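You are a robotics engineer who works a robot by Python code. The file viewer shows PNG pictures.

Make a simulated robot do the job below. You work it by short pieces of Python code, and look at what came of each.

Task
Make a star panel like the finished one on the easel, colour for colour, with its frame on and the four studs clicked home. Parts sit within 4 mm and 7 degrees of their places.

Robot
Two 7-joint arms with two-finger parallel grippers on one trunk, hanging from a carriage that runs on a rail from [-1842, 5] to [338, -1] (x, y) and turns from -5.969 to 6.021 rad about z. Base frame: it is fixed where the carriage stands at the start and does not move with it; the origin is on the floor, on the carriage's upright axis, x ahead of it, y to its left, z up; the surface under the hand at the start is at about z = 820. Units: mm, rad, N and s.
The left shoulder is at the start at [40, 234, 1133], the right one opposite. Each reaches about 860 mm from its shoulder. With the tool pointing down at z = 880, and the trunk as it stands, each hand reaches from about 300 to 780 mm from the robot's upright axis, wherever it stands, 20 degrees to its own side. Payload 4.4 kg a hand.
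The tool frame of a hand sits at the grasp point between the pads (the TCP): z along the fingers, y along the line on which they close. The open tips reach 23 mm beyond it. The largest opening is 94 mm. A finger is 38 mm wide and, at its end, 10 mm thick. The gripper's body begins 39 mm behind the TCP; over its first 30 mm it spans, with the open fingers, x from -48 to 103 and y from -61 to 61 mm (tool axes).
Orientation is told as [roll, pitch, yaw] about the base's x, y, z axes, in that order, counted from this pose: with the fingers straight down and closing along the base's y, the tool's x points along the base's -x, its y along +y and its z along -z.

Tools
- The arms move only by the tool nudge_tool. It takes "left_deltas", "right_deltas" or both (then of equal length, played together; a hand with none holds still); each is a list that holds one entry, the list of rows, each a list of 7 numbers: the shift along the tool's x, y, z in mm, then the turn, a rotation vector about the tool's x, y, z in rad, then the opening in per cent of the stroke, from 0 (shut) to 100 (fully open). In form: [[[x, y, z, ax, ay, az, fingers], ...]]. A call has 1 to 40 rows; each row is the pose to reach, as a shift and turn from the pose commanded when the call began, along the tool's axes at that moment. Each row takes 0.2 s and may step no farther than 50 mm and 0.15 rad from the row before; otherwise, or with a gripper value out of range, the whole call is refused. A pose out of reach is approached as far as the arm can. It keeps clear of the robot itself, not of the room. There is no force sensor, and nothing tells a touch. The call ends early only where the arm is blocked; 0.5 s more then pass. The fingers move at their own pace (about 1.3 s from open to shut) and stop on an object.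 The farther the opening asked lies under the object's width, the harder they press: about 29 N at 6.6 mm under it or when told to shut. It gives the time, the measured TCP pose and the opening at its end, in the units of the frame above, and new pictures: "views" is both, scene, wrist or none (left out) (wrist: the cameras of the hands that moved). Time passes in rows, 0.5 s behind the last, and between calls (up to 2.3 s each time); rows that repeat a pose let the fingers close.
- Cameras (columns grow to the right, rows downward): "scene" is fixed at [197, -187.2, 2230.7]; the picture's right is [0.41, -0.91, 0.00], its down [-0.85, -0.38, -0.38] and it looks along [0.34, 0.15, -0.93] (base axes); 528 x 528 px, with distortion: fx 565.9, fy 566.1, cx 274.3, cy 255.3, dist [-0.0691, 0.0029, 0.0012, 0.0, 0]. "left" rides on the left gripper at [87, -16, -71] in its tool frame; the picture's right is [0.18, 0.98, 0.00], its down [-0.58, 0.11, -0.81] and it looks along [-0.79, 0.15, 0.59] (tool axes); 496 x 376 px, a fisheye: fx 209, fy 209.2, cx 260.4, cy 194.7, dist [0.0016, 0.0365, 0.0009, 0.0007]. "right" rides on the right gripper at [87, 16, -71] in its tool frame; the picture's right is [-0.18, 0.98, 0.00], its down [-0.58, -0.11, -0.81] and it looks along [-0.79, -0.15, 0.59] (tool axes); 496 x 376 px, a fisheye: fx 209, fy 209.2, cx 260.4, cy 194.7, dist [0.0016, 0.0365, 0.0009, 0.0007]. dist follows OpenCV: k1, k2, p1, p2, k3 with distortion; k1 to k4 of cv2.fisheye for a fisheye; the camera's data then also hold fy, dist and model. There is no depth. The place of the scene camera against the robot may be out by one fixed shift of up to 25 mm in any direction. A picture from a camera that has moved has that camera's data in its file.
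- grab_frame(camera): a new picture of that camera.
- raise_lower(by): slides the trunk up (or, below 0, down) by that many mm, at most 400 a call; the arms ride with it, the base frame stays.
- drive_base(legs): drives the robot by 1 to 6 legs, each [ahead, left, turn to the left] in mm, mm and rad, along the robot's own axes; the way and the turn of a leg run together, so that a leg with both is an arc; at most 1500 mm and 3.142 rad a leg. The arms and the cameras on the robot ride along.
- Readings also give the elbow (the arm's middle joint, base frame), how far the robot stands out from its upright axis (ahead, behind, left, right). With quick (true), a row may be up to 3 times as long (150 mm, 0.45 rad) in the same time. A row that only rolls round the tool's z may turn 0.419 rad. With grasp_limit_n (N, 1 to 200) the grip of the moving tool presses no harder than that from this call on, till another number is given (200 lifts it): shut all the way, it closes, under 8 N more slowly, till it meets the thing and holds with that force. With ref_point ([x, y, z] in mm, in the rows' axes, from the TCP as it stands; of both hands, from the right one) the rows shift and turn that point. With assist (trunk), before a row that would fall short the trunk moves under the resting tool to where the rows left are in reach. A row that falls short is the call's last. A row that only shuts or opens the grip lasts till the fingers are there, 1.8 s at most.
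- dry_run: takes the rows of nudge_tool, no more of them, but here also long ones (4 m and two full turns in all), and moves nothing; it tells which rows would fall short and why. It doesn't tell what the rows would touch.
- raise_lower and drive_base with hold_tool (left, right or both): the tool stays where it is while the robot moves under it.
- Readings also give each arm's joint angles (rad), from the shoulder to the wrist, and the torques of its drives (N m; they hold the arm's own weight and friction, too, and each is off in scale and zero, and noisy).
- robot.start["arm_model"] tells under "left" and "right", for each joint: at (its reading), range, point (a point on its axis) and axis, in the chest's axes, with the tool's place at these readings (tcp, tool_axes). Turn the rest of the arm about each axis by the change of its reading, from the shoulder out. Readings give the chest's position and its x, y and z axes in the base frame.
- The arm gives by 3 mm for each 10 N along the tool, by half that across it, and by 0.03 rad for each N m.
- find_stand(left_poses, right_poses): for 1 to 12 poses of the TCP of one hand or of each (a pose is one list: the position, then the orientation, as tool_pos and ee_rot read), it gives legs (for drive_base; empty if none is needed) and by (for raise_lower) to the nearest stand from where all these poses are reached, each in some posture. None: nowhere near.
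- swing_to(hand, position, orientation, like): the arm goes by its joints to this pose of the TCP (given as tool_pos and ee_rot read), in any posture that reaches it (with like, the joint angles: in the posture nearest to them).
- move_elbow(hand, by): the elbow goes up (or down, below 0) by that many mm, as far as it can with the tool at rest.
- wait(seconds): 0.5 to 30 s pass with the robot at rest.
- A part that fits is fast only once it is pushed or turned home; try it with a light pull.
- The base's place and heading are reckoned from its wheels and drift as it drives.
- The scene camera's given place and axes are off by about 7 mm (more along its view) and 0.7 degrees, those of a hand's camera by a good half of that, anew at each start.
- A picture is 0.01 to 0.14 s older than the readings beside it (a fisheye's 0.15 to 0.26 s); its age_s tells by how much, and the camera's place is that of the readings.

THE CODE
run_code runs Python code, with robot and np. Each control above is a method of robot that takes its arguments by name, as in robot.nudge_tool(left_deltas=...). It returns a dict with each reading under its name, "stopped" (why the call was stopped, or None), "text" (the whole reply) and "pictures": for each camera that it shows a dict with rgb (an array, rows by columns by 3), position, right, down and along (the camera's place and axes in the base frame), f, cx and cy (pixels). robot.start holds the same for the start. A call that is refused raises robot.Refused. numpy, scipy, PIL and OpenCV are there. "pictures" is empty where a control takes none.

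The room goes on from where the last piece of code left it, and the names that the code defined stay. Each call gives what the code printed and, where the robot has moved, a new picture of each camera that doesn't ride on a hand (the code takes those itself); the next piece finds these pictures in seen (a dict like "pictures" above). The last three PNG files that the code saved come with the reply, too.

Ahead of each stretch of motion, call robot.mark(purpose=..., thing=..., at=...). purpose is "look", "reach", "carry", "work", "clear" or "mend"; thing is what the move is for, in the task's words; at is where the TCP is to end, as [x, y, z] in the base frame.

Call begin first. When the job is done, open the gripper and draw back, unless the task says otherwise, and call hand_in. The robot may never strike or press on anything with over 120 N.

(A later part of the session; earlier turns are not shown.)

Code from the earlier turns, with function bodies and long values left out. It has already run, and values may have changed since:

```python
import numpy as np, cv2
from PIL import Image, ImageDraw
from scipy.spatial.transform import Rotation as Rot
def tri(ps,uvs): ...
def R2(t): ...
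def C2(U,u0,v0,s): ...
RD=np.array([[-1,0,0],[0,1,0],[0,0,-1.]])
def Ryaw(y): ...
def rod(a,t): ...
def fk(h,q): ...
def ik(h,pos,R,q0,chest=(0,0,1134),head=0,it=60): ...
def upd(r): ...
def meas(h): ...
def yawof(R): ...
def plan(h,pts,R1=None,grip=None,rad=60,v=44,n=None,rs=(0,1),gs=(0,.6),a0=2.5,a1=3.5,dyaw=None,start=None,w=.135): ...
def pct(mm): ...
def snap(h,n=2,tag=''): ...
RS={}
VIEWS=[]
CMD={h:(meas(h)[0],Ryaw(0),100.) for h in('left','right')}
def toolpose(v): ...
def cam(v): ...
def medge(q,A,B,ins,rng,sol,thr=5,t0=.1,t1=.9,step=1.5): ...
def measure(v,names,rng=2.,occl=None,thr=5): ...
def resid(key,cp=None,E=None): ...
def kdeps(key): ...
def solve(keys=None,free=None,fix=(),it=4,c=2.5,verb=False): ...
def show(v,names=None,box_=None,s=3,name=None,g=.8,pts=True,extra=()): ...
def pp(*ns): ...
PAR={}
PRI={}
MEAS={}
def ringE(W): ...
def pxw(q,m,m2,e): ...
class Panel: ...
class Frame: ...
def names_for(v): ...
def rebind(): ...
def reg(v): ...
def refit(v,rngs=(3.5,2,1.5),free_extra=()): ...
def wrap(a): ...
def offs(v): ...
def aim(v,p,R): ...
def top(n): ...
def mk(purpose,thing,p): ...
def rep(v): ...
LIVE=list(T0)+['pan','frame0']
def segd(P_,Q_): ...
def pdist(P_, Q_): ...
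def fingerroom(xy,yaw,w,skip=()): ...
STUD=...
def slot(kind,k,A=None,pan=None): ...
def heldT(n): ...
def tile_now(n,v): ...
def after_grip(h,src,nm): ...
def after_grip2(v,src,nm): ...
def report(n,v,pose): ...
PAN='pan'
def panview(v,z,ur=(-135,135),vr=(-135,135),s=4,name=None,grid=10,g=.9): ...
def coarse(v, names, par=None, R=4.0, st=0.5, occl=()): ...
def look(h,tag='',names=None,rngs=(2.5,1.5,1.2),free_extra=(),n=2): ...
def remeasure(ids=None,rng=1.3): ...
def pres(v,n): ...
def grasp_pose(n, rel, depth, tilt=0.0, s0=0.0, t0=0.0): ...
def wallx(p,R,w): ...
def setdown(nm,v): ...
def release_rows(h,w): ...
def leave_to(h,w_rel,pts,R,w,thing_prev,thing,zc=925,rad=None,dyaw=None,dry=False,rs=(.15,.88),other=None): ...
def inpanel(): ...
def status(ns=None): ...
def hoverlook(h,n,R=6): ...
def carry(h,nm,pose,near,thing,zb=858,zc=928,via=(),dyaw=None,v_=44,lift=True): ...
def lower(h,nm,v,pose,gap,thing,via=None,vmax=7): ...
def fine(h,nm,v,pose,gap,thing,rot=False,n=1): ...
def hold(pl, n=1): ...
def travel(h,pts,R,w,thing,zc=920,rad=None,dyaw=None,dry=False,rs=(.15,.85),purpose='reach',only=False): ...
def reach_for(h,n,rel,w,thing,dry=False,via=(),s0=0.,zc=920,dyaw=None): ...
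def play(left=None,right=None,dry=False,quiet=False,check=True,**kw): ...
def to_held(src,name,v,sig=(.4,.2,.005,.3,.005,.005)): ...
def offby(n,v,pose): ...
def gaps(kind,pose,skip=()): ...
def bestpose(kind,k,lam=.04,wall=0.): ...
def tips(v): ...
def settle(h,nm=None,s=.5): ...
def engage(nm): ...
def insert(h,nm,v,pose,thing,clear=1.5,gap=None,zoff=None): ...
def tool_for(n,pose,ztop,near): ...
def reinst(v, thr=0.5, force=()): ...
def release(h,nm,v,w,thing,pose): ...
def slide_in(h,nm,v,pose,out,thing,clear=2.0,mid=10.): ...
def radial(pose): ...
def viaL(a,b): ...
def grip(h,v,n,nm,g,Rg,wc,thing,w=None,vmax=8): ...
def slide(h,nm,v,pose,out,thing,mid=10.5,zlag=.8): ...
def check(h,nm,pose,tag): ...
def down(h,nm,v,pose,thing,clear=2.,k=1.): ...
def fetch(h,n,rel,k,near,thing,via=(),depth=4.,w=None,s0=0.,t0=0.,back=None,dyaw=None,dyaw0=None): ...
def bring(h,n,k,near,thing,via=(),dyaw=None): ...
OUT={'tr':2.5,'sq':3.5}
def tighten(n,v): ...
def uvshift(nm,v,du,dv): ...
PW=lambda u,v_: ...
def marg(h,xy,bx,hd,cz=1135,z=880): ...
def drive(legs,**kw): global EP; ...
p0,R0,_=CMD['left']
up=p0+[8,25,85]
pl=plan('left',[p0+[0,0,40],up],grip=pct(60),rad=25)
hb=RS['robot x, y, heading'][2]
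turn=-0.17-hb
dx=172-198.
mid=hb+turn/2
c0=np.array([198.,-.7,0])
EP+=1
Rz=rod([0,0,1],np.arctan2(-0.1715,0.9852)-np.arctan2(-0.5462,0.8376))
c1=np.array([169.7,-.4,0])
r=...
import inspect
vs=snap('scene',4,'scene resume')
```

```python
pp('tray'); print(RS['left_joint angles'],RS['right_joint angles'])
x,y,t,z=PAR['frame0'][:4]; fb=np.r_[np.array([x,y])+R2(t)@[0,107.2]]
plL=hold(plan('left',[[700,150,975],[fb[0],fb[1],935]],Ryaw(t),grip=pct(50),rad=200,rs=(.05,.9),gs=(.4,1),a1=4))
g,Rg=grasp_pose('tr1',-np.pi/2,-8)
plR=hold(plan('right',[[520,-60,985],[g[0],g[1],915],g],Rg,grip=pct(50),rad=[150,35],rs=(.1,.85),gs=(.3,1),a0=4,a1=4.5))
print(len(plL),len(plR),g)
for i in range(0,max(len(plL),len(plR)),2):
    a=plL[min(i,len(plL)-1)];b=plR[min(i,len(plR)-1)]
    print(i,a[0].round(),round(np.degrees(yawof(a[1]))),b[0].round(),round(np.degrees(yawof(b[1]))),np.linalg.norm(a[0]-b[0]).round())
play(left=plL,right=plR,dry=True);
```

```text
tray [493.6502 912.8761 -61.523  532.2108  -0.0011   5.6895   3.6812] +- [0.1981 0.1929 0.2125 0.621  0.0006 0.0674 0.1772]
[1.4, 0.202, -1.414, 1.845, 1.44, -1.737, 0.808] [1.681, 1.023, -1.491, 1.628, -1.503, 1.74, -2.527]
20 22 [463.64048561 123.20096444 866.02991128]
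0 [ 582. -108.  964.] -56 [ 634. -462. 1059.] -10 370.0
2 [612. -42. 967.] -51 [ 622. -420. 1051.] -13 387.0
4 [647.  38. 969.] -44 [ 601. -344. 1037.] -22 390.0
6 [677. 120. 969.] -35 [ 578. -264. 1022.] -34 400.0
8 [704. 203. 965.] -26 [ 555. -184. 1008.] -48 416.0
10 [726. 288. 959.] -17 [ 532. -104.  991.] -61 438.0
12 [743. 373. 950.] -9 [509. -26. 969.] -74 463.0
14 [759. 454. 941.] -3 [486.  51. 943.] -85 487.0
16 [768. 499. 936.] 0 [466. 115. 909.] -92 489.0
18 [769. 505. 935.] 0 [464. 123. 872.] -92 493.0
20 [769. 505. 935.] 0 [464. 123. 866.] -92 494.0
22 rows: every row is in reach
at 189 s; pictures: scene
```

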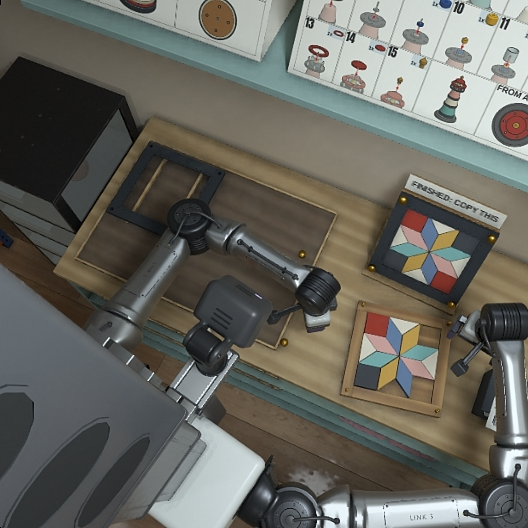

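```python
print({k:v for k,v in RS.items() if k not in('text',)})
CH=np.array([169.7,-0.4,1137.]); HD=-0.172
def elbows(h,pl,q=None):
    q=np.array(RS[h+'_joint angles'] if q is None else q); out=[]
    for p,R,_ in pl:
        q,e=ik(h,p,R,q,CH,HD); pts=fk(h,q)[2]@rod([0,0,1],HD).T+CH; out.append((q,e,pts))
    return out
eL=elbows('left',plL); eR=elbows('right',plR)
for i in range(0,22,3):
    a=eL[min(i,19)];b=eR[i]; print(i,a[2][3].round(),a[2][5].round(),round(a[1],3),b[2][3].round(),b[2][5].round(),round(b[1],3),b[0].round(2))
```

```text
{'stopped': None, 'clock': 188.6, 'left_tool_pos': [580.7, -116.2, 964.8], 'left_ee_rot': [0.005, 0.002, -0.982], 'left_gripper_width': 60.1, 'left_joint angles': [1.4, 0.202, -1.414, 1.845, 1.44, -1.737, 0.808], 'left_joint torques': [21.31, -1.56, 8.28, 1.51, 0.09, 0.02, -0.04], 'left_elbow': [624.3, 205.6, 1078.6], 'right_tool_pos': [637.2, -464.5, 1059.3], 'right_ee_rot': [0.0, 0.001, -0.172], 'right_gripper_width': 94.0, 'right_joint angles': [1.681, 1.023, -1.491, 1.628, -1.503, 1.74, -2.527], 'right_joint torques': [16.93, -4.09, 11.07, -2.14, 0.17, 0.46, 0.05], 'right_elbow': [335.2, -574.9, 1165.1], 'trunk travel left (down, up)': [-354.0, 416.0], 'robot x, y, heading': [167.8, 2.4, -0.174], 'stands out': [594.0, 94.0, 339.0, 609.0], 'chest position': [169.7, -0.4, 1137.3], 'chest axes': [[0.9852, -0.1715, -0.0001], [0.1715, 0.9852, 0.0002], [0.0, -0.0002, 1.0]], 'arm_model': {'left': {'at': [1.76051, 0.87895, -1.32924, 1.60186, 1.71566, -1.95215, 0.76672], 'range': [[-1.15192, 2.96706], [-0.40143, 2.56563], [-2.56563, 2.56563], [0.03491, 2.51327], [-2.86234, 2.86234], [-2.00713, 2.00713], [-3.00197, 3.00197]], 'point': [[40.0, 161.4, 0.0], [40.0, 234.3, 0.0], [110.4, 320.9, 13.5], [296.2, 503.4, 56.8], [386.2, 459.9, 99.7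], [534.3, 317.5, 182.1], [534.2, 317.4, 127.1]], 'axis': [[0.0, -1.0, 0.0], [-0.1886, 0.0, 0.9821], [-0.6265, -0.7701, -0.1203], [0.3641, -0.1526, -0.9188], [-0.6694, 0.643, -0.3721], [-0.6934, -0.7206, 0.0021], [0.0016, 0.0015, 1.0]], 'slides': [False, False, False, False, False, False, False], 'tcp': [534.1, 317.3, 20.1], 'tool_axes': [[-1.0, -0.0005, 0.0016], [-0.0005, 1.0, -0.0015], [-0.0016, -0.0015, -1.0]]}, 'right': {'at': [1.60099, 0.50999, -1.21423, 1.57848, -1.53938, 1.94168, -2.06246], 'range': [[-1.15192, 2.96706], [-0.40143, 2.56563], [-2.56563, 2.56563], [0.03491, 2.51327], [-2.86234, 2.86234], [-2.00713, 2.00713], [-3.00197, 3.00197]], 'point': [[40.0, -161.4, 0.0], [40.0, -234.4, 0.0], [138.0, -289.2, 3.0], [380.7, -391.6, 21.2], [453.9, -321.1, 59.9], [551.3, -139.3, 140.1], [551.3, -139.2, 85.1]], 'axis': [[0.0, -1.0, 0.0], [0.0302, 0.0, -0.9995], [0.8723, -0.4882, 0.0264], [-0.1986, -0.3046, 0.9315], [0.44, 0.8216, 0.3625], [-0.8815, 0.4721, 0.0], [0.0, 0.0001, -1.0]], 'slides': [False, False, False, False, False, False, False], 'tcp': [551.3, -139.2, -21.9], 'tool_axes': [[-1.0, 0.0, 0.0], [0.0, 1.0, 0.0001], [0.0, 0.0001, -1.0]]}}, "left joints allow a turn about the tool's z of": [3.665, -2.269], "right joints allow a turn about the tool's z of": [5.411, -0.349]}
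0 [ 620.  214. 1078.] [ 581. -107. 1126.] 0.0 [ 333. -575. 1164.] [ 634. -462. 1221.] 0.0 [ 1.68  1.03 -1.49  1.65 -1.5   1.74 -2.51]
3 [ 608.  320. 1081.] [ 629.   -2. 1130.] 0.0 [ 346. -569. 1161.] [ 612. -384. 1207.] 0.0 [ 1.66  0.99 -1.49  1.86 -1.48  1.7  -2.13]
6 [ 564.  424. 1088.] [ 677.  120. 1131.] 0.0 [ 398. -535. 1159.] [ 578. -264. 1184.] 0.0 [ 1.64  0.82 -1.52  2.07 -1.48  1.64 -1.46]
9 [ 506.  495. 1096.] [ 715.  245. 1124.] 0.0 [ 470. -462. 1155.] [ 544. -144. 1162.] 0.0 [ 1.62  0.55 -1.55  2.16 -1.51  1.58 -0.75]
12 [ 459.  534. 1104.] [ 743.  373. 1112.] 0.0 [ 527. -352. 1141.] [ 509.  -26. 1131.] 0.0 [ 1.58  0.22 -1.6   2.11 -1.57  1.54 -0.13]
15 [ 444.  544. 1106.] [ 765.  482. 1100.] 0.0 [ 544. -230. 1112.] [ 474.   89. 1090.] 0.0 [ 1.51 -0.11 -1.66  1.94 -1.66  1.51  0.29]
18 [ 444.  543. 1105.] [ 769.  505. 1097.] 0.0 [ 537. -192. 1078.] [ 464.  123. 1034.] 0.0 [ 1.42 -0.21 -1.77  1.83 -1.75  1.45  0.36]
21 [ 445.  543. 1105.] [ 769.  505. 1097.] 0.0 [ 537. -192. 1075.] [ 464.  123. 1028.] 0.0 [ 1.42 -0.21 -1.78  1.83 -1.76  1.44  0.36]
at 189 s; pictures: none, as the robot has not moved
```

```python
mk('reach','white triangle',g); play(left=plL,right=plR)
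LIVE.append('tray') if 'tray' not in LIVE else None
v=hoverlook('right','tr1')
show(v,None,None,2,'a.png');
```

```text
left 22 rows t 193.2 pos [772.1 505.7 936.6] rpy [0.007, 0.007, -0.002] w 50.1 err [2.8 0.4 1.6] [7.  7.  0.9] q [1.253, 1.253, -1.241, 1.3, 1.463, -1.578, 0.202]
right 22 rows t 193.2 pos [467.4 123.5 863.9] rpy [0.002, 0.001, -1.602] w 50.3 err [ 3.8  0.3 -2.1] [ 0.9 -2.   3.9] q [1.396, -0.211, -1.77, 1.815, -1.778, 1.457, 0.344]
coarse (array([0., 0.]), np.float64(1.0471626324732166))
view 94 hover tr1 tool [466.46 125.29 864.86] rpy [ 0.003   0.0002 -1.6024] vs reading [-0.94  1.79  0.96] vs cmd [ 2.82  2.09 -1.17] [ 0.1 -3.   3.5] n 38 med 0.81 out 3
(94, 'tr1') [0 3 1 2] [ 0.12 -0.36  0.01 -0.01]
tr1 moved [-0.117  0.394  0.005]
at 193 s; pictures: scene, a.png
```

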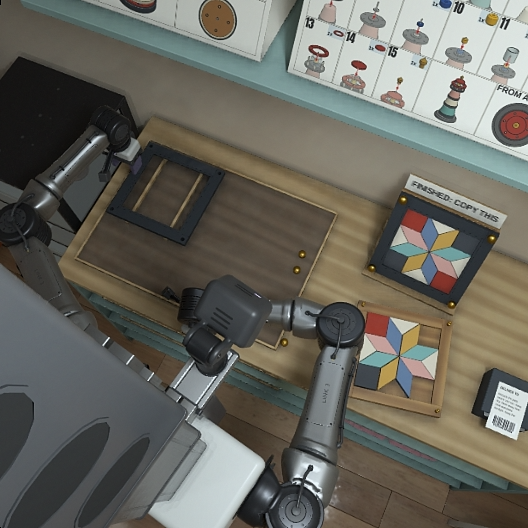

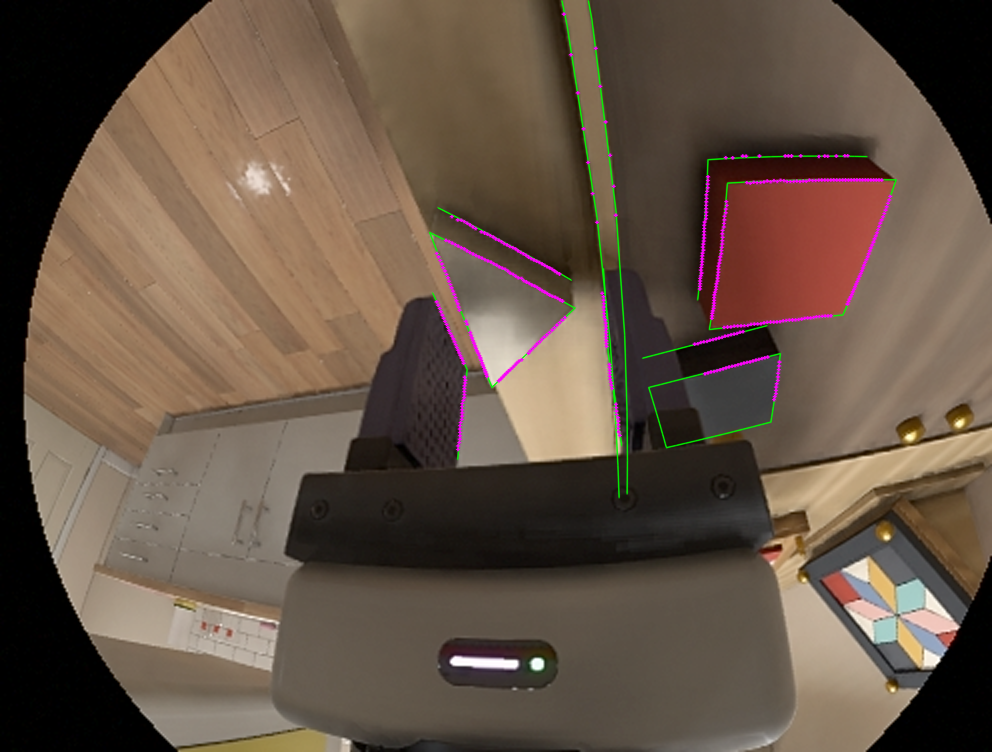

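```python
upd(robot.wait(seconds=.5))
v=hoverlook('right','tr1'); vL=look('left','over frame',['frame0','tray'],free_extra=['frame0']); rep(vL); pres(vL,'frame0')
import time; t0=time.time(); solve(it=2,verb=True); print(time.time()-t0)
pp('m_right','m_left','fing','e2','tr1','red2','grey2','frame0','b_right','b_left'); rep(v); rep(vL)
for n in v['names']:
    if (v['id'],n) in MEAS: pres(v,n)
show(vL,None,None,2,'a.png');
```

```text
coarse (array([0., 0.]), np.float64(1.0350800013404868))
view 95 hover tr1 tool [467.35 125.7  864.85] rpy [ 0.0024  0.0004 -1.6021] vs reading [-0.05  2.1   0.85] vs cmd [ 3.71  2.5  -1.18] [ 0.3 -2.4  3.7] n 36 med 1.01 out 3
(95, 'tr1') [0 3 1 2] [ 0.11 -0.46 -0.   -0.05]
tr1 moved [-0.005  0.033 -0.   ]
view 96 over frame tool [772.65 506.91 936.8 ] rpy [ 0.0075  0.007  -0.0026] vs reading [0.45 1.31 0.1 ] vs cmd [3.34 1.62 1.8 ] [7.5 7.  0.3] n 22 med 0.31 out 2
(96, 'frame0') [0 2 6 3 7] [-0.01 -0.02  0.12  0.01  0.01]
n 6446 median|r| 0.61 >3: 0.04
3.516451358795166
m_right [ 6.9999  0.1556 -2.6888  0.0012 -0.0075 -0.0065] +- [0.1753 0.1347 0.2003 0.0009 0.0009 0.0006]
m_left [ 1.0559 -1.1952  2.3099  0.0013  0.0026 -0.0008] +- [0.0943 0.0408 0.1455 0.0002 0.0002 0.0002]
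fing [18.8835 23.1059  0.7316] +- [0.144  0.1657 0.0317]
e2 [-0.0783  1.4042 -0.0002  0.2402] +- [0.405  0.5386 0.0009 0.2397]
tr1 [463.4362 123.5901  -0.0302] +- [0.1564 0.1897 0.0022]
red2 [555.2014 140.5271   0.0004] +- [0.1299 0.1458 0.0014]
grey2 [539.0674  62.5337   0.2019] +- [0.1266 0.1377 0.0017]
frame0 [768.9819 398.0797  -0.003  852.615   -0.0037   0.002 ] +- [0.1974 0.2219 0.0008 0.1817 0.0004 0.0005]
b_right [-0.0572] +- [0.0131]
b_left [-0.0056] +- [0.0054]
view 95 hover tr1 tool [467.25 125.7  864.94] rpy [ 0.0025  0.0009 -1.6019] vs reading [-0.15  2.1   0.94] vs cmd [ 3.61  2.5  -1.09] [ 0.8 -2.5  3.9] n 36 med 0.57 out 2
view 96 over frame tool [772.51 506.98 936.7 ] rpy [ 0.007   0.0068 -0.0023] vs reading [0.31 1.38 0.  ] vs cmd [3.2  1.69 1.7 ] [7.1 6.8 0.6] n 22 med 0.32 out 2
(95, 'red2') [0 1 5 2 3] [-0.07 -0.04 -0.1  -0.12 -0.05]
(95, 'grey2') [0 4 3] [-0.1   0.08  0.04]
(95, 'tray') [1 5] [0.23 0.02]
(95, 'Fright') [0 1 3 4] [-0.03  0.11 -0.24  0.21]
(95, 'tr1') [0 3 1 2] [ 0.12 -0.43  0.02 -0.01]
at 194 s; pictures: scene, a.png
```

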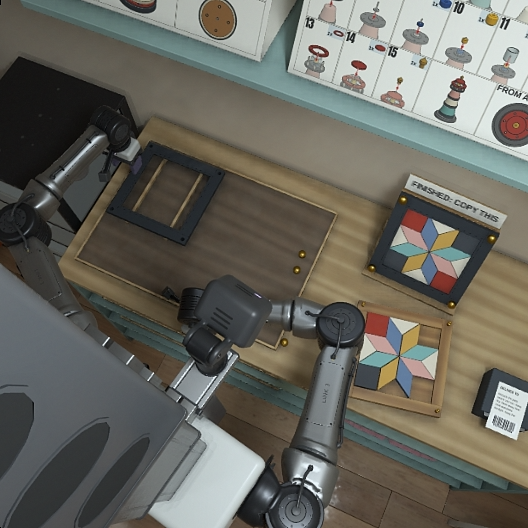

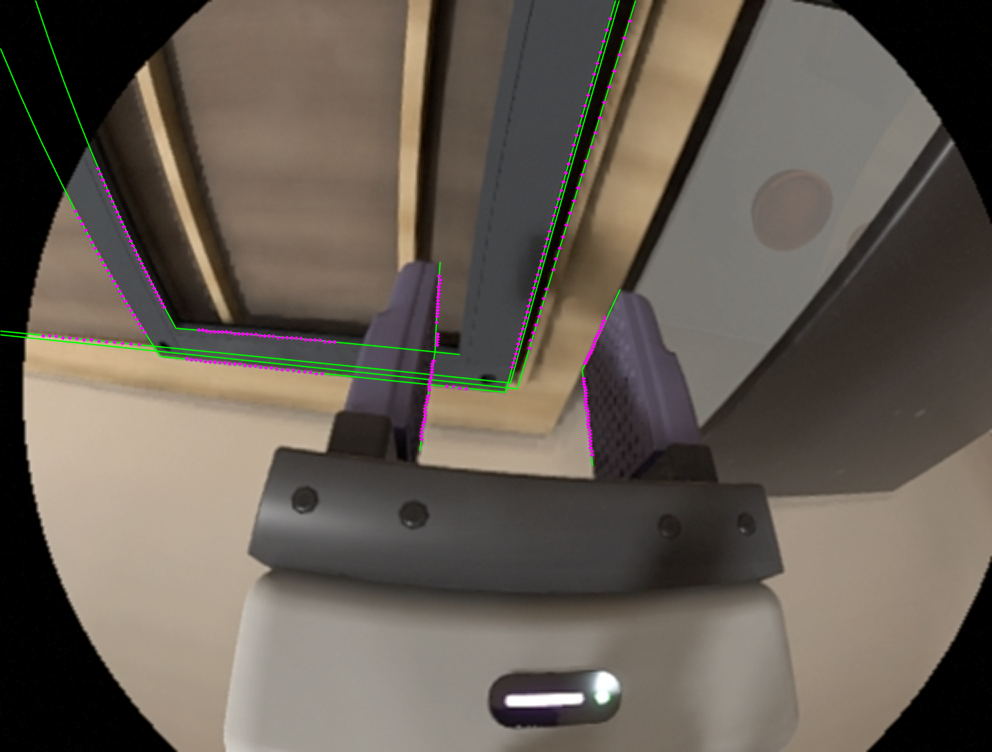

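```python
h='right'; g,Rg=grasp_pose('tr1',-np.pi/2,2.55); g,Rg=aim(v,g,Rg); p0=CMD[h][0]
pl=plan(h,[np.r_[g[:2],p0[2]-3],g],Rg,rad=3,v=5,rs=(0,.5),a0=1.3,a1=2.5); pl=hold(pl)+[(g,Rg,pct(34.3))]
mk('reach','white triangle',g); play(right=pl)
v=after_grip(h,'tr1','tr1'); print('engage',engage('tr1'))
show(v,None,(150,60,400,260),4,'a.png');
```

```text
right 7 rows t 195.8 pos [463.  122.2 855.9] rpy [-0.007, 0.0, -1.602] w 37.5 err [ 3.2  1.1 -0.6] [1.  4.5 2.9] q [1.382, -0.209, -1.785, 1.82, -1.789, 1.45, 0.353]
view 97 grip tr1 tool [462.15 123.79 856.54] rpy [-0.0043 -0.0019 -1.6033] vs reading [-0.85  1.59  0.64] vs cmd [ 2.32  2.7  -0.01] [-1.   1.9  1.7] n 34 med 0.59 out 0
held [ 0.014  0.     1.571 21.523  0.     0.002] moved [-1.077  0.135 -0.004] res [ 0.8  2.2 -1.6 -2.8  1.1  0.3 -0.   1.3]
engage 1.5825311735217902
at 196 s; pictures: scene, a.png
```

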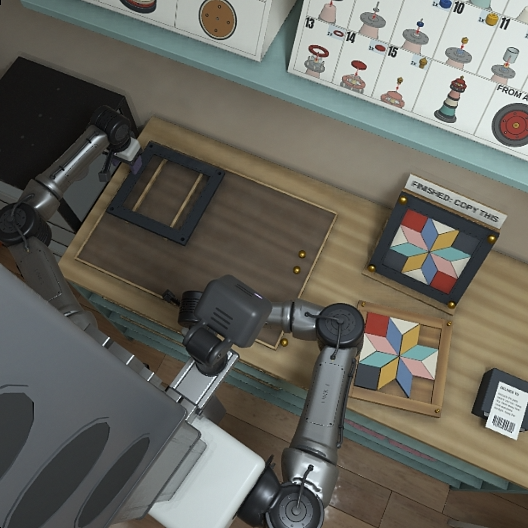

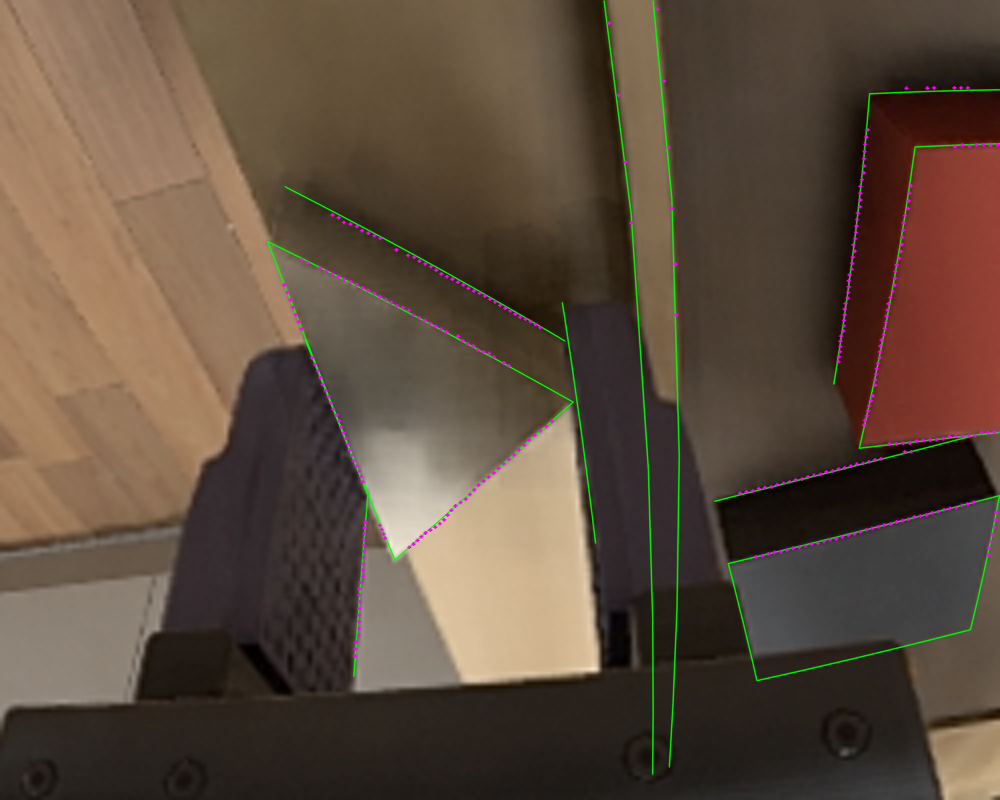

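```python
for vv in VIEWS:
    if vv['tag'].startswith('grip '):
        nm=vv['tag'][5:]
        if nm+'g' in PAR and nm+'h' in PAR:
            t,R=toolpose(vv); x,y,th=PAR[nm+'g']; p=RD@R.T@(np.array([x,y,top(nm+'g')])-t)
            print(nm,vv['id'],'w',vv['w'],'engage at grip',(PAR['fing'][1]+p[2]).round(2),'carried',engage(nm).round(2),PAR[nm+'h'][4:].round(3))
v2=look('right','grip2 tr1',LIVE+['tr1g'],n=4,free_extra=['tr1g']); rep(v2); pres(v2,'tr1g'); pres(v2,'Fright')
show(v2,['tr1g','Fright'],(195,130,315,215),10,'a.png',g=.6,pts=False);
```

```text
yel1 12 w 35.5 engage at grip -0.1 carried 7.62 [-0.002 -0.005]
yel1 14 w 37.9 engage at grip 8.73 carried 7.62 [-0.002 -0.005]
yel2 19 w 37.6 engage at grip 6.64 carried 7.46 [-0.004  0.286]
pink2 27 w 37.6 engage at grip 2.19 carried 1.88 [-0.007 -0.001]
pink1 33 w 38.1 engage at grip 4.61 carried 4.61 [-0.009 -0.004]
blue1 38 w 37.9 engage at grip 4.46 carried 4.29 [-0.009  0.001]
blue2 44 w 37.8 engage at grip 6.17 carried 5.87 [-0.003  0.002]
teal2 50 w 38.0 engage at grip 3.79 carried 3.54 [ 0.001 -0.001]
teal1 56 w 38.3 engage at grip 4.66 carried 3.79 [ 0.001 -0.001]
tr2 63 w 38.0 engage at grip 3.59 carried 3.3 [ 0.002 -0.002]
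tr3 69 w 37.2 engage at grip 2.35 carried 2.52 [-0.008  0.001]
tr4 75 w 37.4 engage at grip 2.21 carried 1.96 [-0.002 -0.009]
red1 81 w 54.1 engage at grip 4.57 carried 4.55 [0.002 0.015]
grey1 87 w 54.0 engage at grip 4.76 carried 4.13 [-0.003 -0.008]
tr1 97 w 37.5 engage at grip 1.58 carried 1.58 [0.    0.002]
view 98 grip2 tr1 tool [462.14 123.82 856.55] rpy [-0.0044 -0.0021 -1.6033] vs reading [-0.86  1.62  0.65] vs cmd [ 2.32  2.73 -0.  ] [-1.1  1.9  1.7] n 34 med 0.64 out 0
(98, 'tr1g') [0 3 1 2] [ 0.2  -0.51  0.1   0.08]
(98, 'Fright') [0 1 5] [ 0.03 -0.06 -0.24]
at 196 s; pictures: a.png
```

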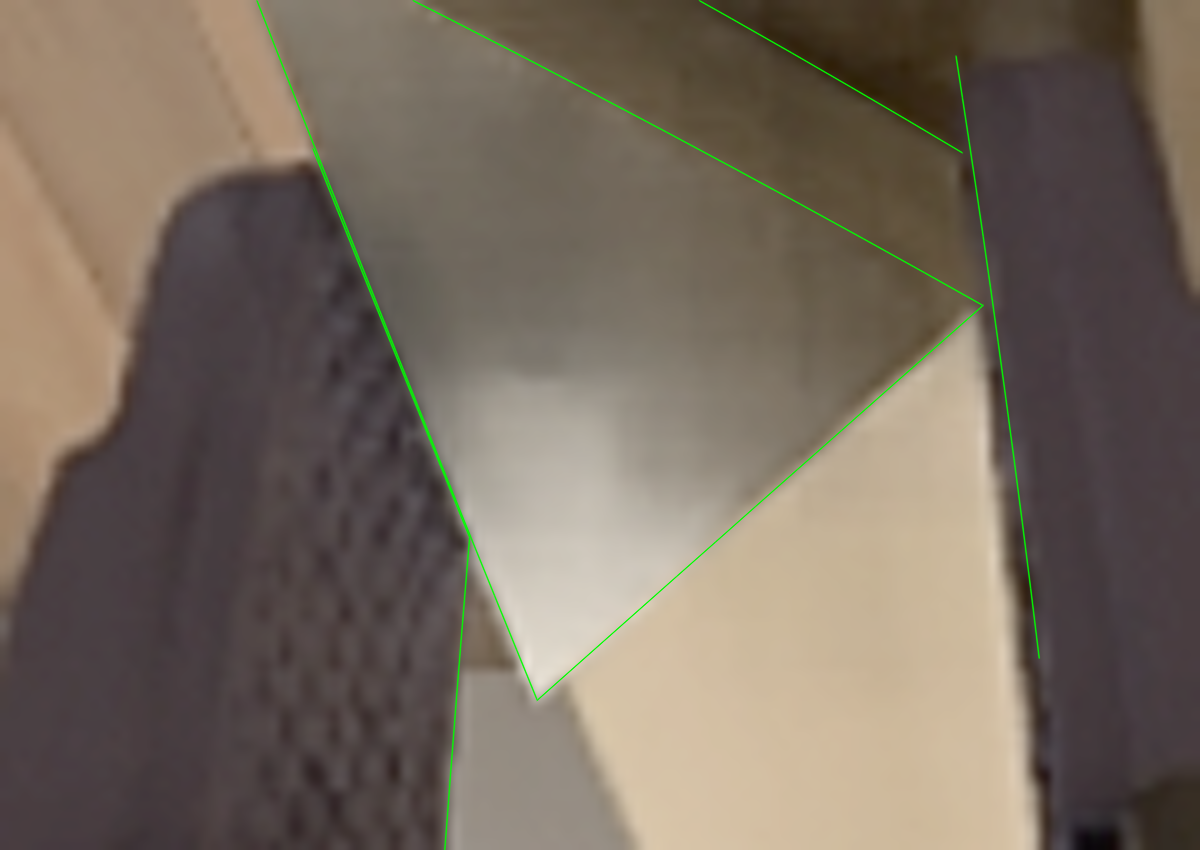

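```python
if 'tray' in LIVE: LIVE.remove('tray')
pose=bestpose('tr',2); p3=pose.copy(); p3[:2]+=OUT['tr']*radial(pose)
p,R=tool_for('tr1h',p3,858+PAR['size'][3],np.radians(-79)); print(p,np.degrees(yawof(R)))
p0=CMD[h][0]; pl=hold(plan(h,[np.r_[p0[:2],928],np.r_[p[:2],928],p],R,rad=[45,45],rs=(.12,.85),v=44,a1=4.5)); r=play(right=pl,dry=True)
assert 'every row' in r['text']
v,pose=bring(h,'tr1',2,np.radians(-79),'white triangle'); print('engage',engage('tr1'))
show(v,None,None,2,'a.png');
```

```text
best tr 2 shift uv [ 0.16 -0.4 ] deg -0.0 {'yel2p': 1.32, "blue2p'''": 1.48, 'grey1p': 3.54, '-u': 1.14}
[ 522.70608565 -362.71296271  894.60757122] -79.14876878131876
19 rows: every row is in reach
best tr 2 shift uv [ 0.16 -0.4 ] deg -0.0 {'yel2p': 1.32, "blue2p'''": 1.48, 'grey1p': 3.54, '-u': 1.14}
right 19 rows t 199.9 pos [ 524.9 -360.   893.9] rpy [0.0, 0.001, -1.385] w 37.3 err [ 2.2  2.7 -0.7] [ 1.   0.2 -3.6] q [1.531, 1.124, -1.78, 2.173, -1.726, 1.379, -0.862]
view 99 hover place tr1 tool [ 524.34 -360.89  894.23] rpy [-0.0016  0.0018 -1.387 ] vs reading [-0.56 -0.89  0.33] vs cmd [ 1.63  1.82 -0.38] [ 1.4  1.9 -5.6] n 114 med 0.9 out 9
held [-0.177  0.228  1.572 21.517 -0.008 -0.009] res [ 0.2  2.4 -0.9 -1.  -0.1  0.3  2.7 -0.8]
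tile off [1.78 2.08] deg -0.27 bottom over floor 19.56 tilt [0.0078 0.0086]
best tr 2 shift uv [ 0.31 -0.42] deg -0.0 {'yel2p': 1.23, "blue2p'''": 1.35, 'grey1p': 3.44, '-u': 1.29}
held [-0.118  0.179  1.572 21.553 -0.004 -0.01 ] res [ 0.2  3.2 -1.  -0.8 -0.2  0.3  2.6 -0.6]
tile off [-0.86  1.52] deg -0.27 bottom over floor 19.53 tilt [0.0038 0.0091]
engage 1.5533032617588418
at 200 s; pictures: scene, a.png
```

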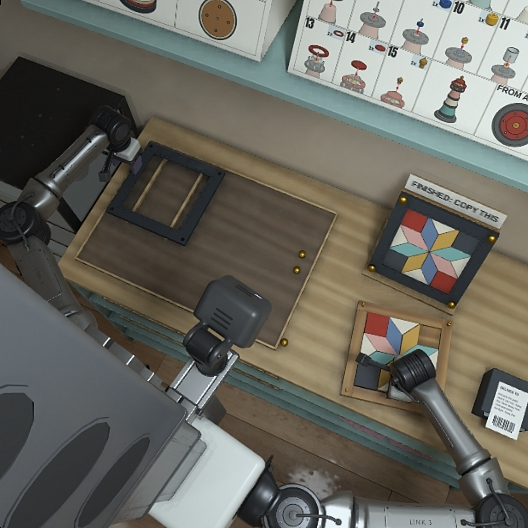

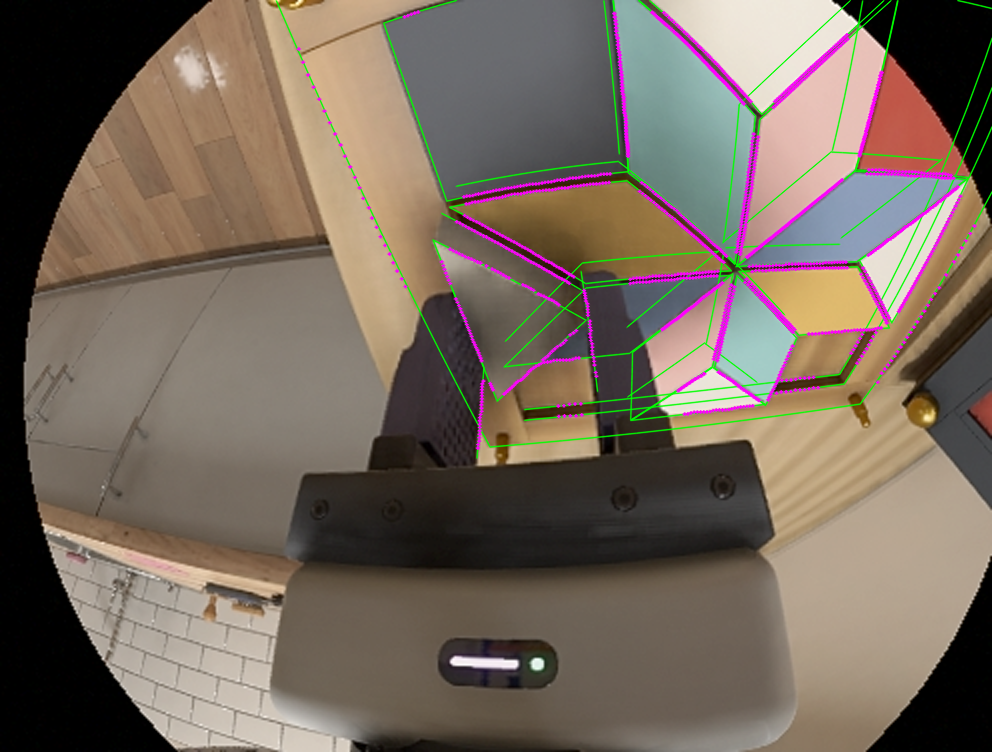

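```python
v=look(h,'hover place tr1 b',LIVE+['tr1h'],free_extra=['tr1h']+inpanel()); solve(it=2,verb=True); refit(v,(1.3,),['tr1h']+inpanel()); rep(v)
pp('m_right','b_right','e2')
for n in v['names']:
    if (v['id'],n) in MEAS: pres(v,n)
pose=bestpose('tr',2,wall=-.25); report('tr1h',v,pose); status()
```

```text
n 6742 median|r| 0.63 >3: 0.041
view 100 hover place tr1 b tool [ 524.43 -360.86  894.2 ] rpy [-0.0019  0.0011 -1.3867] vs reading [-0.47 -0.86  0.3 ] vs cmd [ 1.72  1.85 -0.41] [ 0.8  2.  -5.3] n 114 med 0.77 out 6
m_right [ 6.9199  0.1391 -2.6709  0.0016 -0.0076 -0.0062] +- [0.1554 0.091  0.1793 0.0006 0.0006 0.0005]
b_right [-0.0996] +- [0.0098]
e2 [-0.1396  1.0537 -0.0005  0.3307] +- [0.2784 0.3812 0.0007 0.208 ]
(100, 'pan') [ 1  6 10  3  7 11] [ 0.34 -0.03 -0.08  0.1  -0.11 -0.18]
(100, "yel1p''''") [0 1 2 3] [-0.05  0.01 -0.06  0.  ]
(100, 'yel2p') [0 1 2 3] [0.16 0.07 0.11 0.12]
(100, "pink2p''") [0 1 2 3] [ 0.07 -0.19 -0.29  0.  ]
(100, "pink1p'''") [0 2 3] [-0.08  0.27  0.04]
(100, "blue1p'") [0 1 2 3] [-0.12  0.24  0.17  0.52]
(100, "blue2p'''") [0 2 3] [ 0.23 -0.19  0.38]
(100, "teal2p'") [0 1 2 3] [-0.06 -0.09 -0.09 -0.13]
(100, "teal1p'") [0 1 2 3] [ 0.02  0.04 -0.1   0.53]
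(100, 'tr2p') [0 2 5] [-0.01  0.07  0.02]
(100, 'tr3p') [0 1 2] [-0.   -0.01 -0.08]
(100, 'tr4p') [0 1 2] [ 0.26  0.16 -0.22]
(100, "red1p'") [1 2] [ 0.09 -0.16]
(100, 'grey1p') [0 2 3] [-0.07  0.03  0.04]
(100, 'tr1h') [0 3 1 2] [ 0.18 -0.21  0.    0.15]
(100, 'Fright') [0 1 5] [-0.   -0.08 -0.11]
best tr 2 shift uv [ 0.32 -0.44] deg -0.0 {'yel2p': 1.21, "blue2p'''": 1.33, 'grey1p': 3.38, '-u': 1.28}
held [-0.215  0.224  1.572 21.488 -0.007 -0.01 ] res [ 0.2  2.4 -0.9 -0.9 -0.3  0.3  3.  -0.8]
tile off [-0.78  1.62] deg -0.25 bottom over floor 19.59 tilt [0.007  0.0098]
  yel1p'''' ('di', 7) off uv [-0.15 -0.46] deg -0.53
  yel2p ('di', 3) off uv [ 0.33 -0.56] deg -0.29
  pink2p'' ('di', 1) off uv [-0.07  0.09] deg -0.27
  pink1p''' ('di', 5) off uv [0.26 0.06] deg 0.16
  blue1p' ('di', 0) off uv [-1.66  0.55] deg -0.29
  blue2p''' ('di', 4) off uv [ 0.12 -1.2 ] deg -0.5
  teal2p' ('di', 2) off uv [-0.04  1.  ] deg 0.24
  teal1p' ('di', 6) off uv [ 0.13 -1.08] deg -0.49
  tr2p ('tr', 1) off uv [0.94 0.57] deg 0.43
  tr3p ('tr', 3) off uv [-0.19  0.85] deg 0.14
  tr4p ('tr', 0) off uv [-1.61  1.83] deg -0.35
  red1p' ('sq', 0) off uv [-1.27 -0.03] deg -0.05
  grey1p ('sq', 1) off uv [1.25 0.78] deg 0.42
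at 200 s; pictures: none, as the robot has not moved
```

```python
v=slide(h,'tr1',v,pose,OUT['tr']*radial(pose),'white triangle',mid=10.5)
show(v,None,(170,40,400,240),4,'a.png',pts=False);
```

```text
view 101 mid tr1 tool [ 525.48 -361.31  885.79] rpy [-0.0021  0.0019 -1.3768] vs reading [0.28 1.09 0.89] vs cmd [ 2.04  3.   -0.52] [2.2 4.4 0.2] n 108 med 0.71 out 6
held [-0.437  0.325  1.571 21.226 -0.007 -0.005] res [-0.1  1.2 -0.   0.5  2.6 -0.9]
tile off [0.32 1.42] deg 0.26 bottom over floor 11.45 tilt [0.0081 0.0053]
tips over tops 9.49 gaps {'yel2p': -0.21, "blue2p'''": 1.69, 'grey1p': 2.05, '-u': 1.69}
at 202 s; pictures: scene, a.png
```

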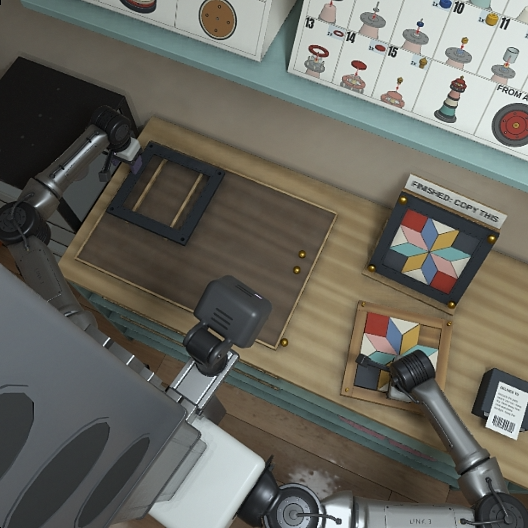

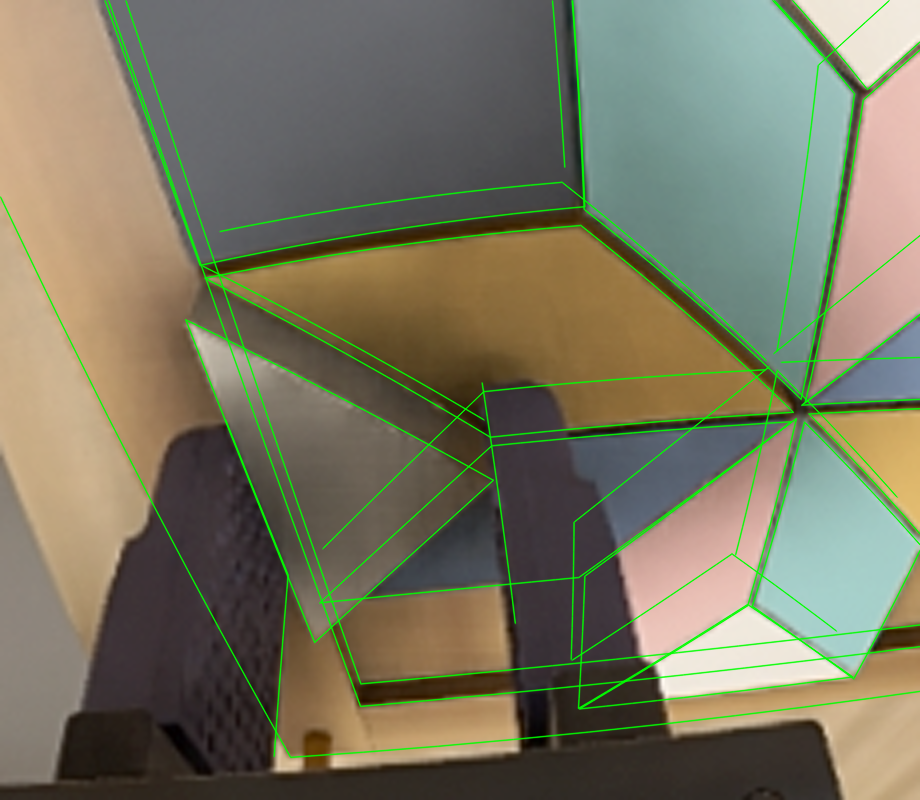

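```python
v=down(h,'tr1',v,pose,'white triangle',clear=1.6,k=.9)
show(v,None,(170,40,400,240),4,'a.png',pts=False);
```

```text
view 102 low tr1 tool [ 525.18 -362.88  877.59] rpy [-0.001   0.0018 -1.3766] vs reading [-1.02  1.32  1.29] vs cmd [ 2.03  2.72 -0.83] [2.3 3.4 0.4] n 104 med 0.75 out 6
held [-0.606  0.394  1.57  20.96  -0.003 -0.002] res [-0.4  0.1 -0.   0.6  1.6 -0.5]
tile off [0.08 0.04] deg 0.21 bottom over floor 3.51 tilt [0.0041 0.0012]
tips over tops 1.32 gaps {'yel2p': 1.08, "blue2p'''": 1.14, 'grey1p': 3.43, '-u': 1.23}
at 203 s; pictures: scene, a.png
```

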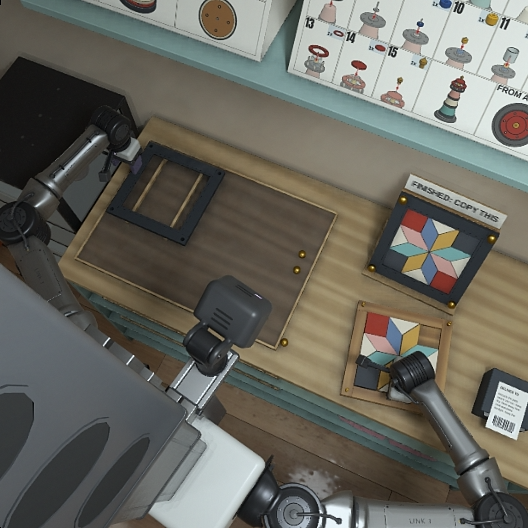

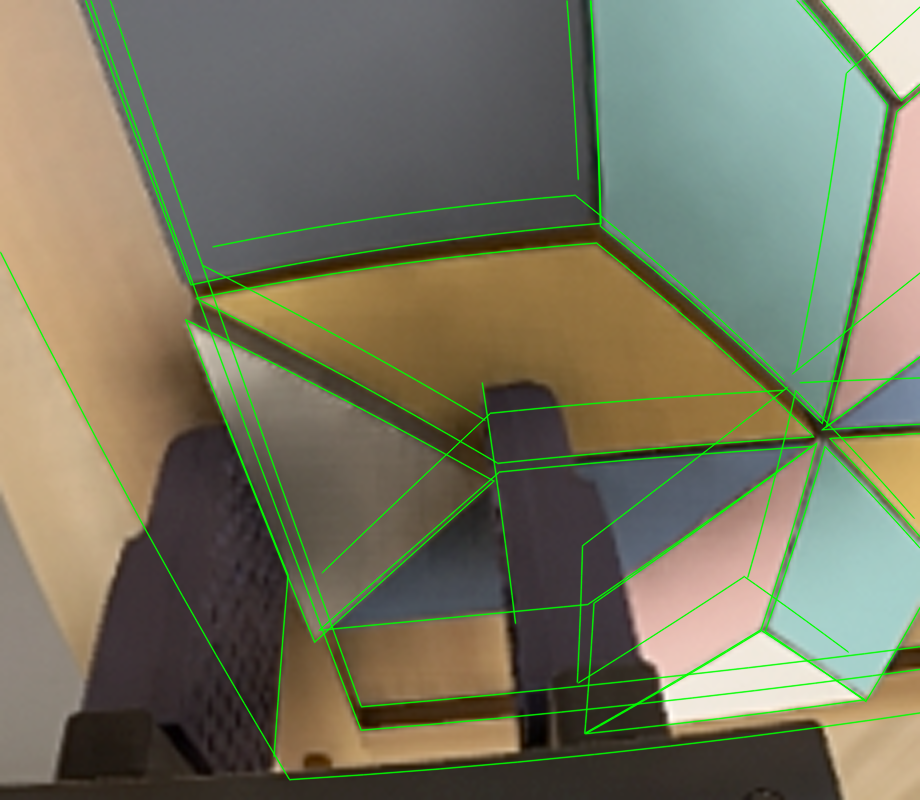

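```python
v=release(h,'tr1',v,45,'white triangle',('tr',2))
show(v,None,(170,40,400,240),4,'a.png',pts=False);
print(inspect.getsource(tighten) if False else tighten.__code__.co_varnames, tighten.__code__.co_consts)
```

```text
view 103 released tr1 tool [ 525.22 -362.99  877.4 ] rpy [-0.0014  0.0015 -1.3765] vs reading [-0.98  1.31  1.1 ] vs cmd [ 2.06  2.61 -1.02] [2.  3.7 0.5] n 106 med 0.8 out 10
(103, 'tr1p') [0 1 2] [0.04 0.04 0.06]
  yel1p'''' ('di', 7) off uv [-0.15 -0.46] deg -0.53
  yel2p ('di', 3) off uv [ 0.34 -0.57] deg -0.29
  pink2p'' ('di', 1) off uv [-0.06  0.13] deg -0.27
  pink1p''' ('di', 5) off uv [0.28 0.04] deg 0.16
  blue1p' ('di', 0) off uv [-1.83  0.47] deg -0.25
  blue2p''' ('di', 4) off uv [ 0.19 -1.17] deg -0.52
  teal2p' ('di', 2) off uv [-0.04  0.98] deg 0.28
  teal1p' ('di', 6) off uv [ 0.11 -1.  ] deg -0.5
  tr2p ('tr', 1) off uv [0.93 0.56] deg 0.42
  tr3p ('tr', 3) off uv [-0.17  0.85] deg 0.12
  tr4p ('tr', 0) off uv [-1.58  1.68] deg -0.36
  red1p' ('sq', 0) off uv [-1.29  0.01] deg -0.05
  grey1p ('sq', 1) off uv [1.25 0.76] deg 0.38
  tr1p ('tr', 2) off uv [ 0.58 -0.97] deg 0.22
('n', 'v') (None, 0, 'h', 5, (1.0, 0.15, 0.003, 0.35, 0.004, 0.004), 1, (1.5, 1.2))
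at 204 s; pictures: scene, a.png
```

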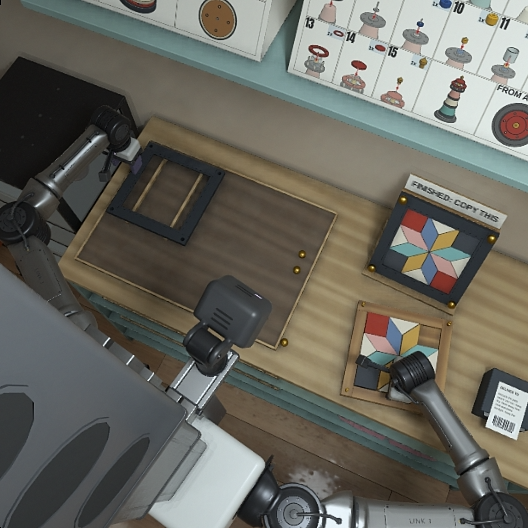

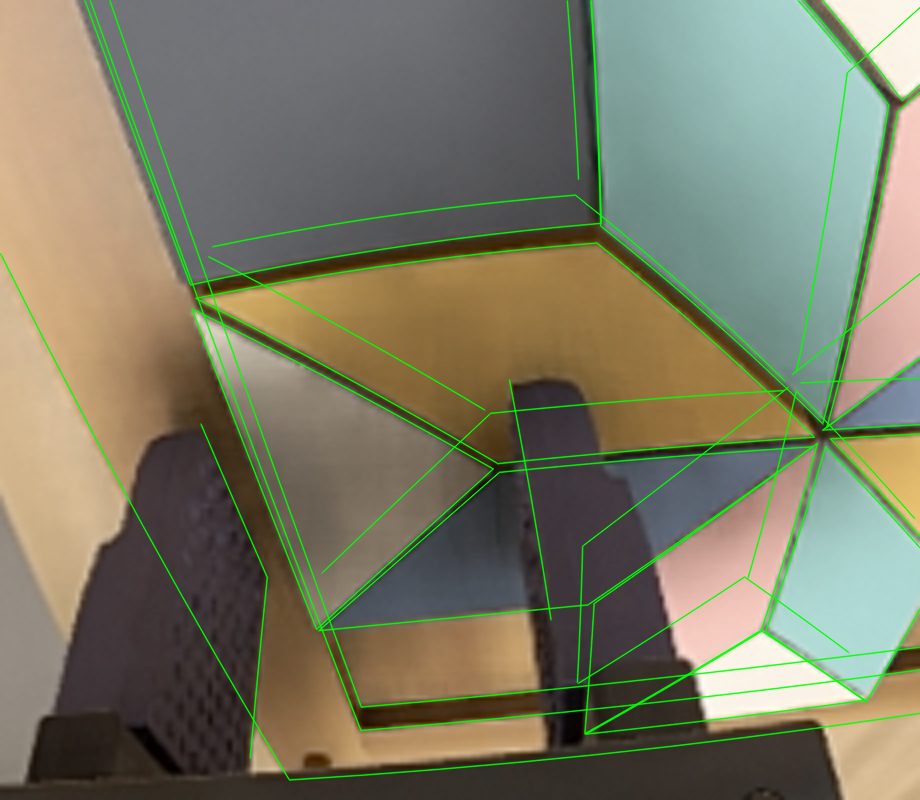

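```python
MEAS.pop((v['id'],'Fright'),None); v['names'].remove('Fright'); solve(it=1,verb=True)
r=reach_for(h,'grey2',-np.pi/2,67.5,'grey square',dry=True)
v=reach_for(h,'grey2',-np.pi/2,67.5,'grey square')
show(v,None,None,2,'a.png');
```

```text
n 7054 median|r| 0.63 >3: 0.042
finger room {}
17 rows: every row is in reach
finger room {}
right 17 rows t 207.0 pos [540.7  64.3 880.2] rpy [-0.003, -0.004, -1.366] w 67.1 err [ 1.6  1.8 -0.1] [-4.5  2.1  2.7] q [1.44, -0.035, -1.73, 1.784, -1.731, 1.452, -0.108]
coarse (array([0., 0.]), np.float64(1.0183344478575682))
view 104 hover grey2 tool [541.22  65.84 880.2 ] rpy [-0.0018 -0.0031 -1.3668] vs reading [ 0.52  1.54 -0.  ] vs cmd [ 2.12  3.34 -0.06] [-3.4  1.1  1.9] n 24 med 0.51 out 0
(104, 'grey2') [0 4 1 2 3] [-0.01 -0.12  0.02 -0.01  0.09]
grey2 moved [ 0.006 -0.004 -0.   ]
at 207 s; pictures: scene, a.png
```

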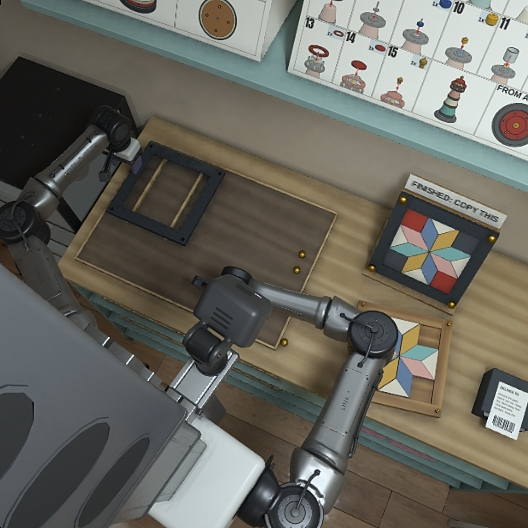

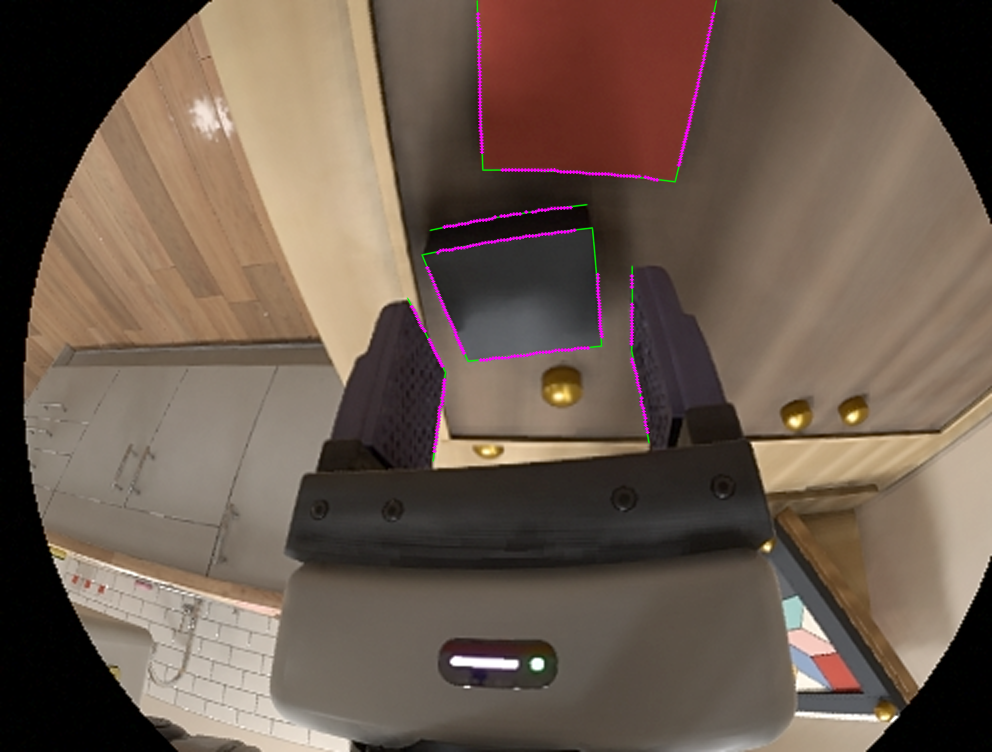

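```python
v=grip(h,v,'grey2','grey2',*grasp_pose('grey2',-np.pi/2,3.8),50.8,'grey square'); print('engage',engage('grey2'))
vg=v
sc=[x for x in VIEWS if x['hand']=='scene']; print([(x['id'],x['tag']) for x in sc])
S0=cam(sc[0])
# studs of the finished panel: scene picture (2x coordinates), view 93 (2x), view 95 (2x), view 100 (2x)
obs={'TL':[(S0,(807,400)),(cam(VIEWS[93]),(925,492)),(cam(VIEWS[95]),(892,686))],
     'BL':[(S0,(744,536)),(cam(VIEWS[93]),(868,238)),(cam(VIEWS[95]),(884,531)),(cam(VIEWS[99]),(921,409))],
     'BR':[(S0,(902,607)),(cam(VIEWS[93]),(631,278)),(cam(VIEWS[95]),(803,575))]}
EAS={}
for k,L in obs.items():
    X,res=tri([a for a,b in L],[C2(b,0,0,2) for a,b in L]); EAS[k]=X; print(k,X.round(1),np.round(res,1),'uv',(R2(-PAR[PAN][2])@(X[:2]-PAR[PAN][:2])).round(1))
print(np.linalg.norm(EAS['TL']-EAS['BL']),np.linalg.norm(EAS['BR']-EAS['BL']))
```

```text
right 5 rows t 209.4 pos [539.4  61.6 861.4] rpy [0.003, 0.006, -1.367] w 54.2 err [ 2.4  2.4 -1.1] [ 3.1 -0.6  3.7] q [1.412, -0.021, -1.758, 1.791, -1.77, 1.422, -0.105]
view 105 grip grey2 tool [539.26  61.55 861.49] rpy [ 0.0034  0.0084 -1.3666] vs reading [-0.14 -0.05  0.09] vs cmd [ 2.27  2.38 -1.04] [ 5.5 -0.5  4.1] n 18 med 0.83 out 1
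held [-1.037  0.     1.571 18.238  0.    -0.008] moved [-0.046  0.223  0.002] res [ 1.2  0.7 -1.7 -2.   0.1  0.7]
engage 4.8445763618074125
[(2, 'start'), (5, 'predrive'), (8, 'B'), (11, '')]
TL [ 836.5 -241.8 1061.4] [58.9  7.4 63.2] uv [252.6  59.2]
BL [ 748.3 -256.3  893.1] [ 57.5  22.6  68.4 128.3] uv [163.3  61.6]
BR [ 776.7 -423.7  863.4] [1.5 1.5 0.6] uv [ 159.7 -108.2]
190.57918986054634 172.41011899181768
at 209 s; pictures: scene
```

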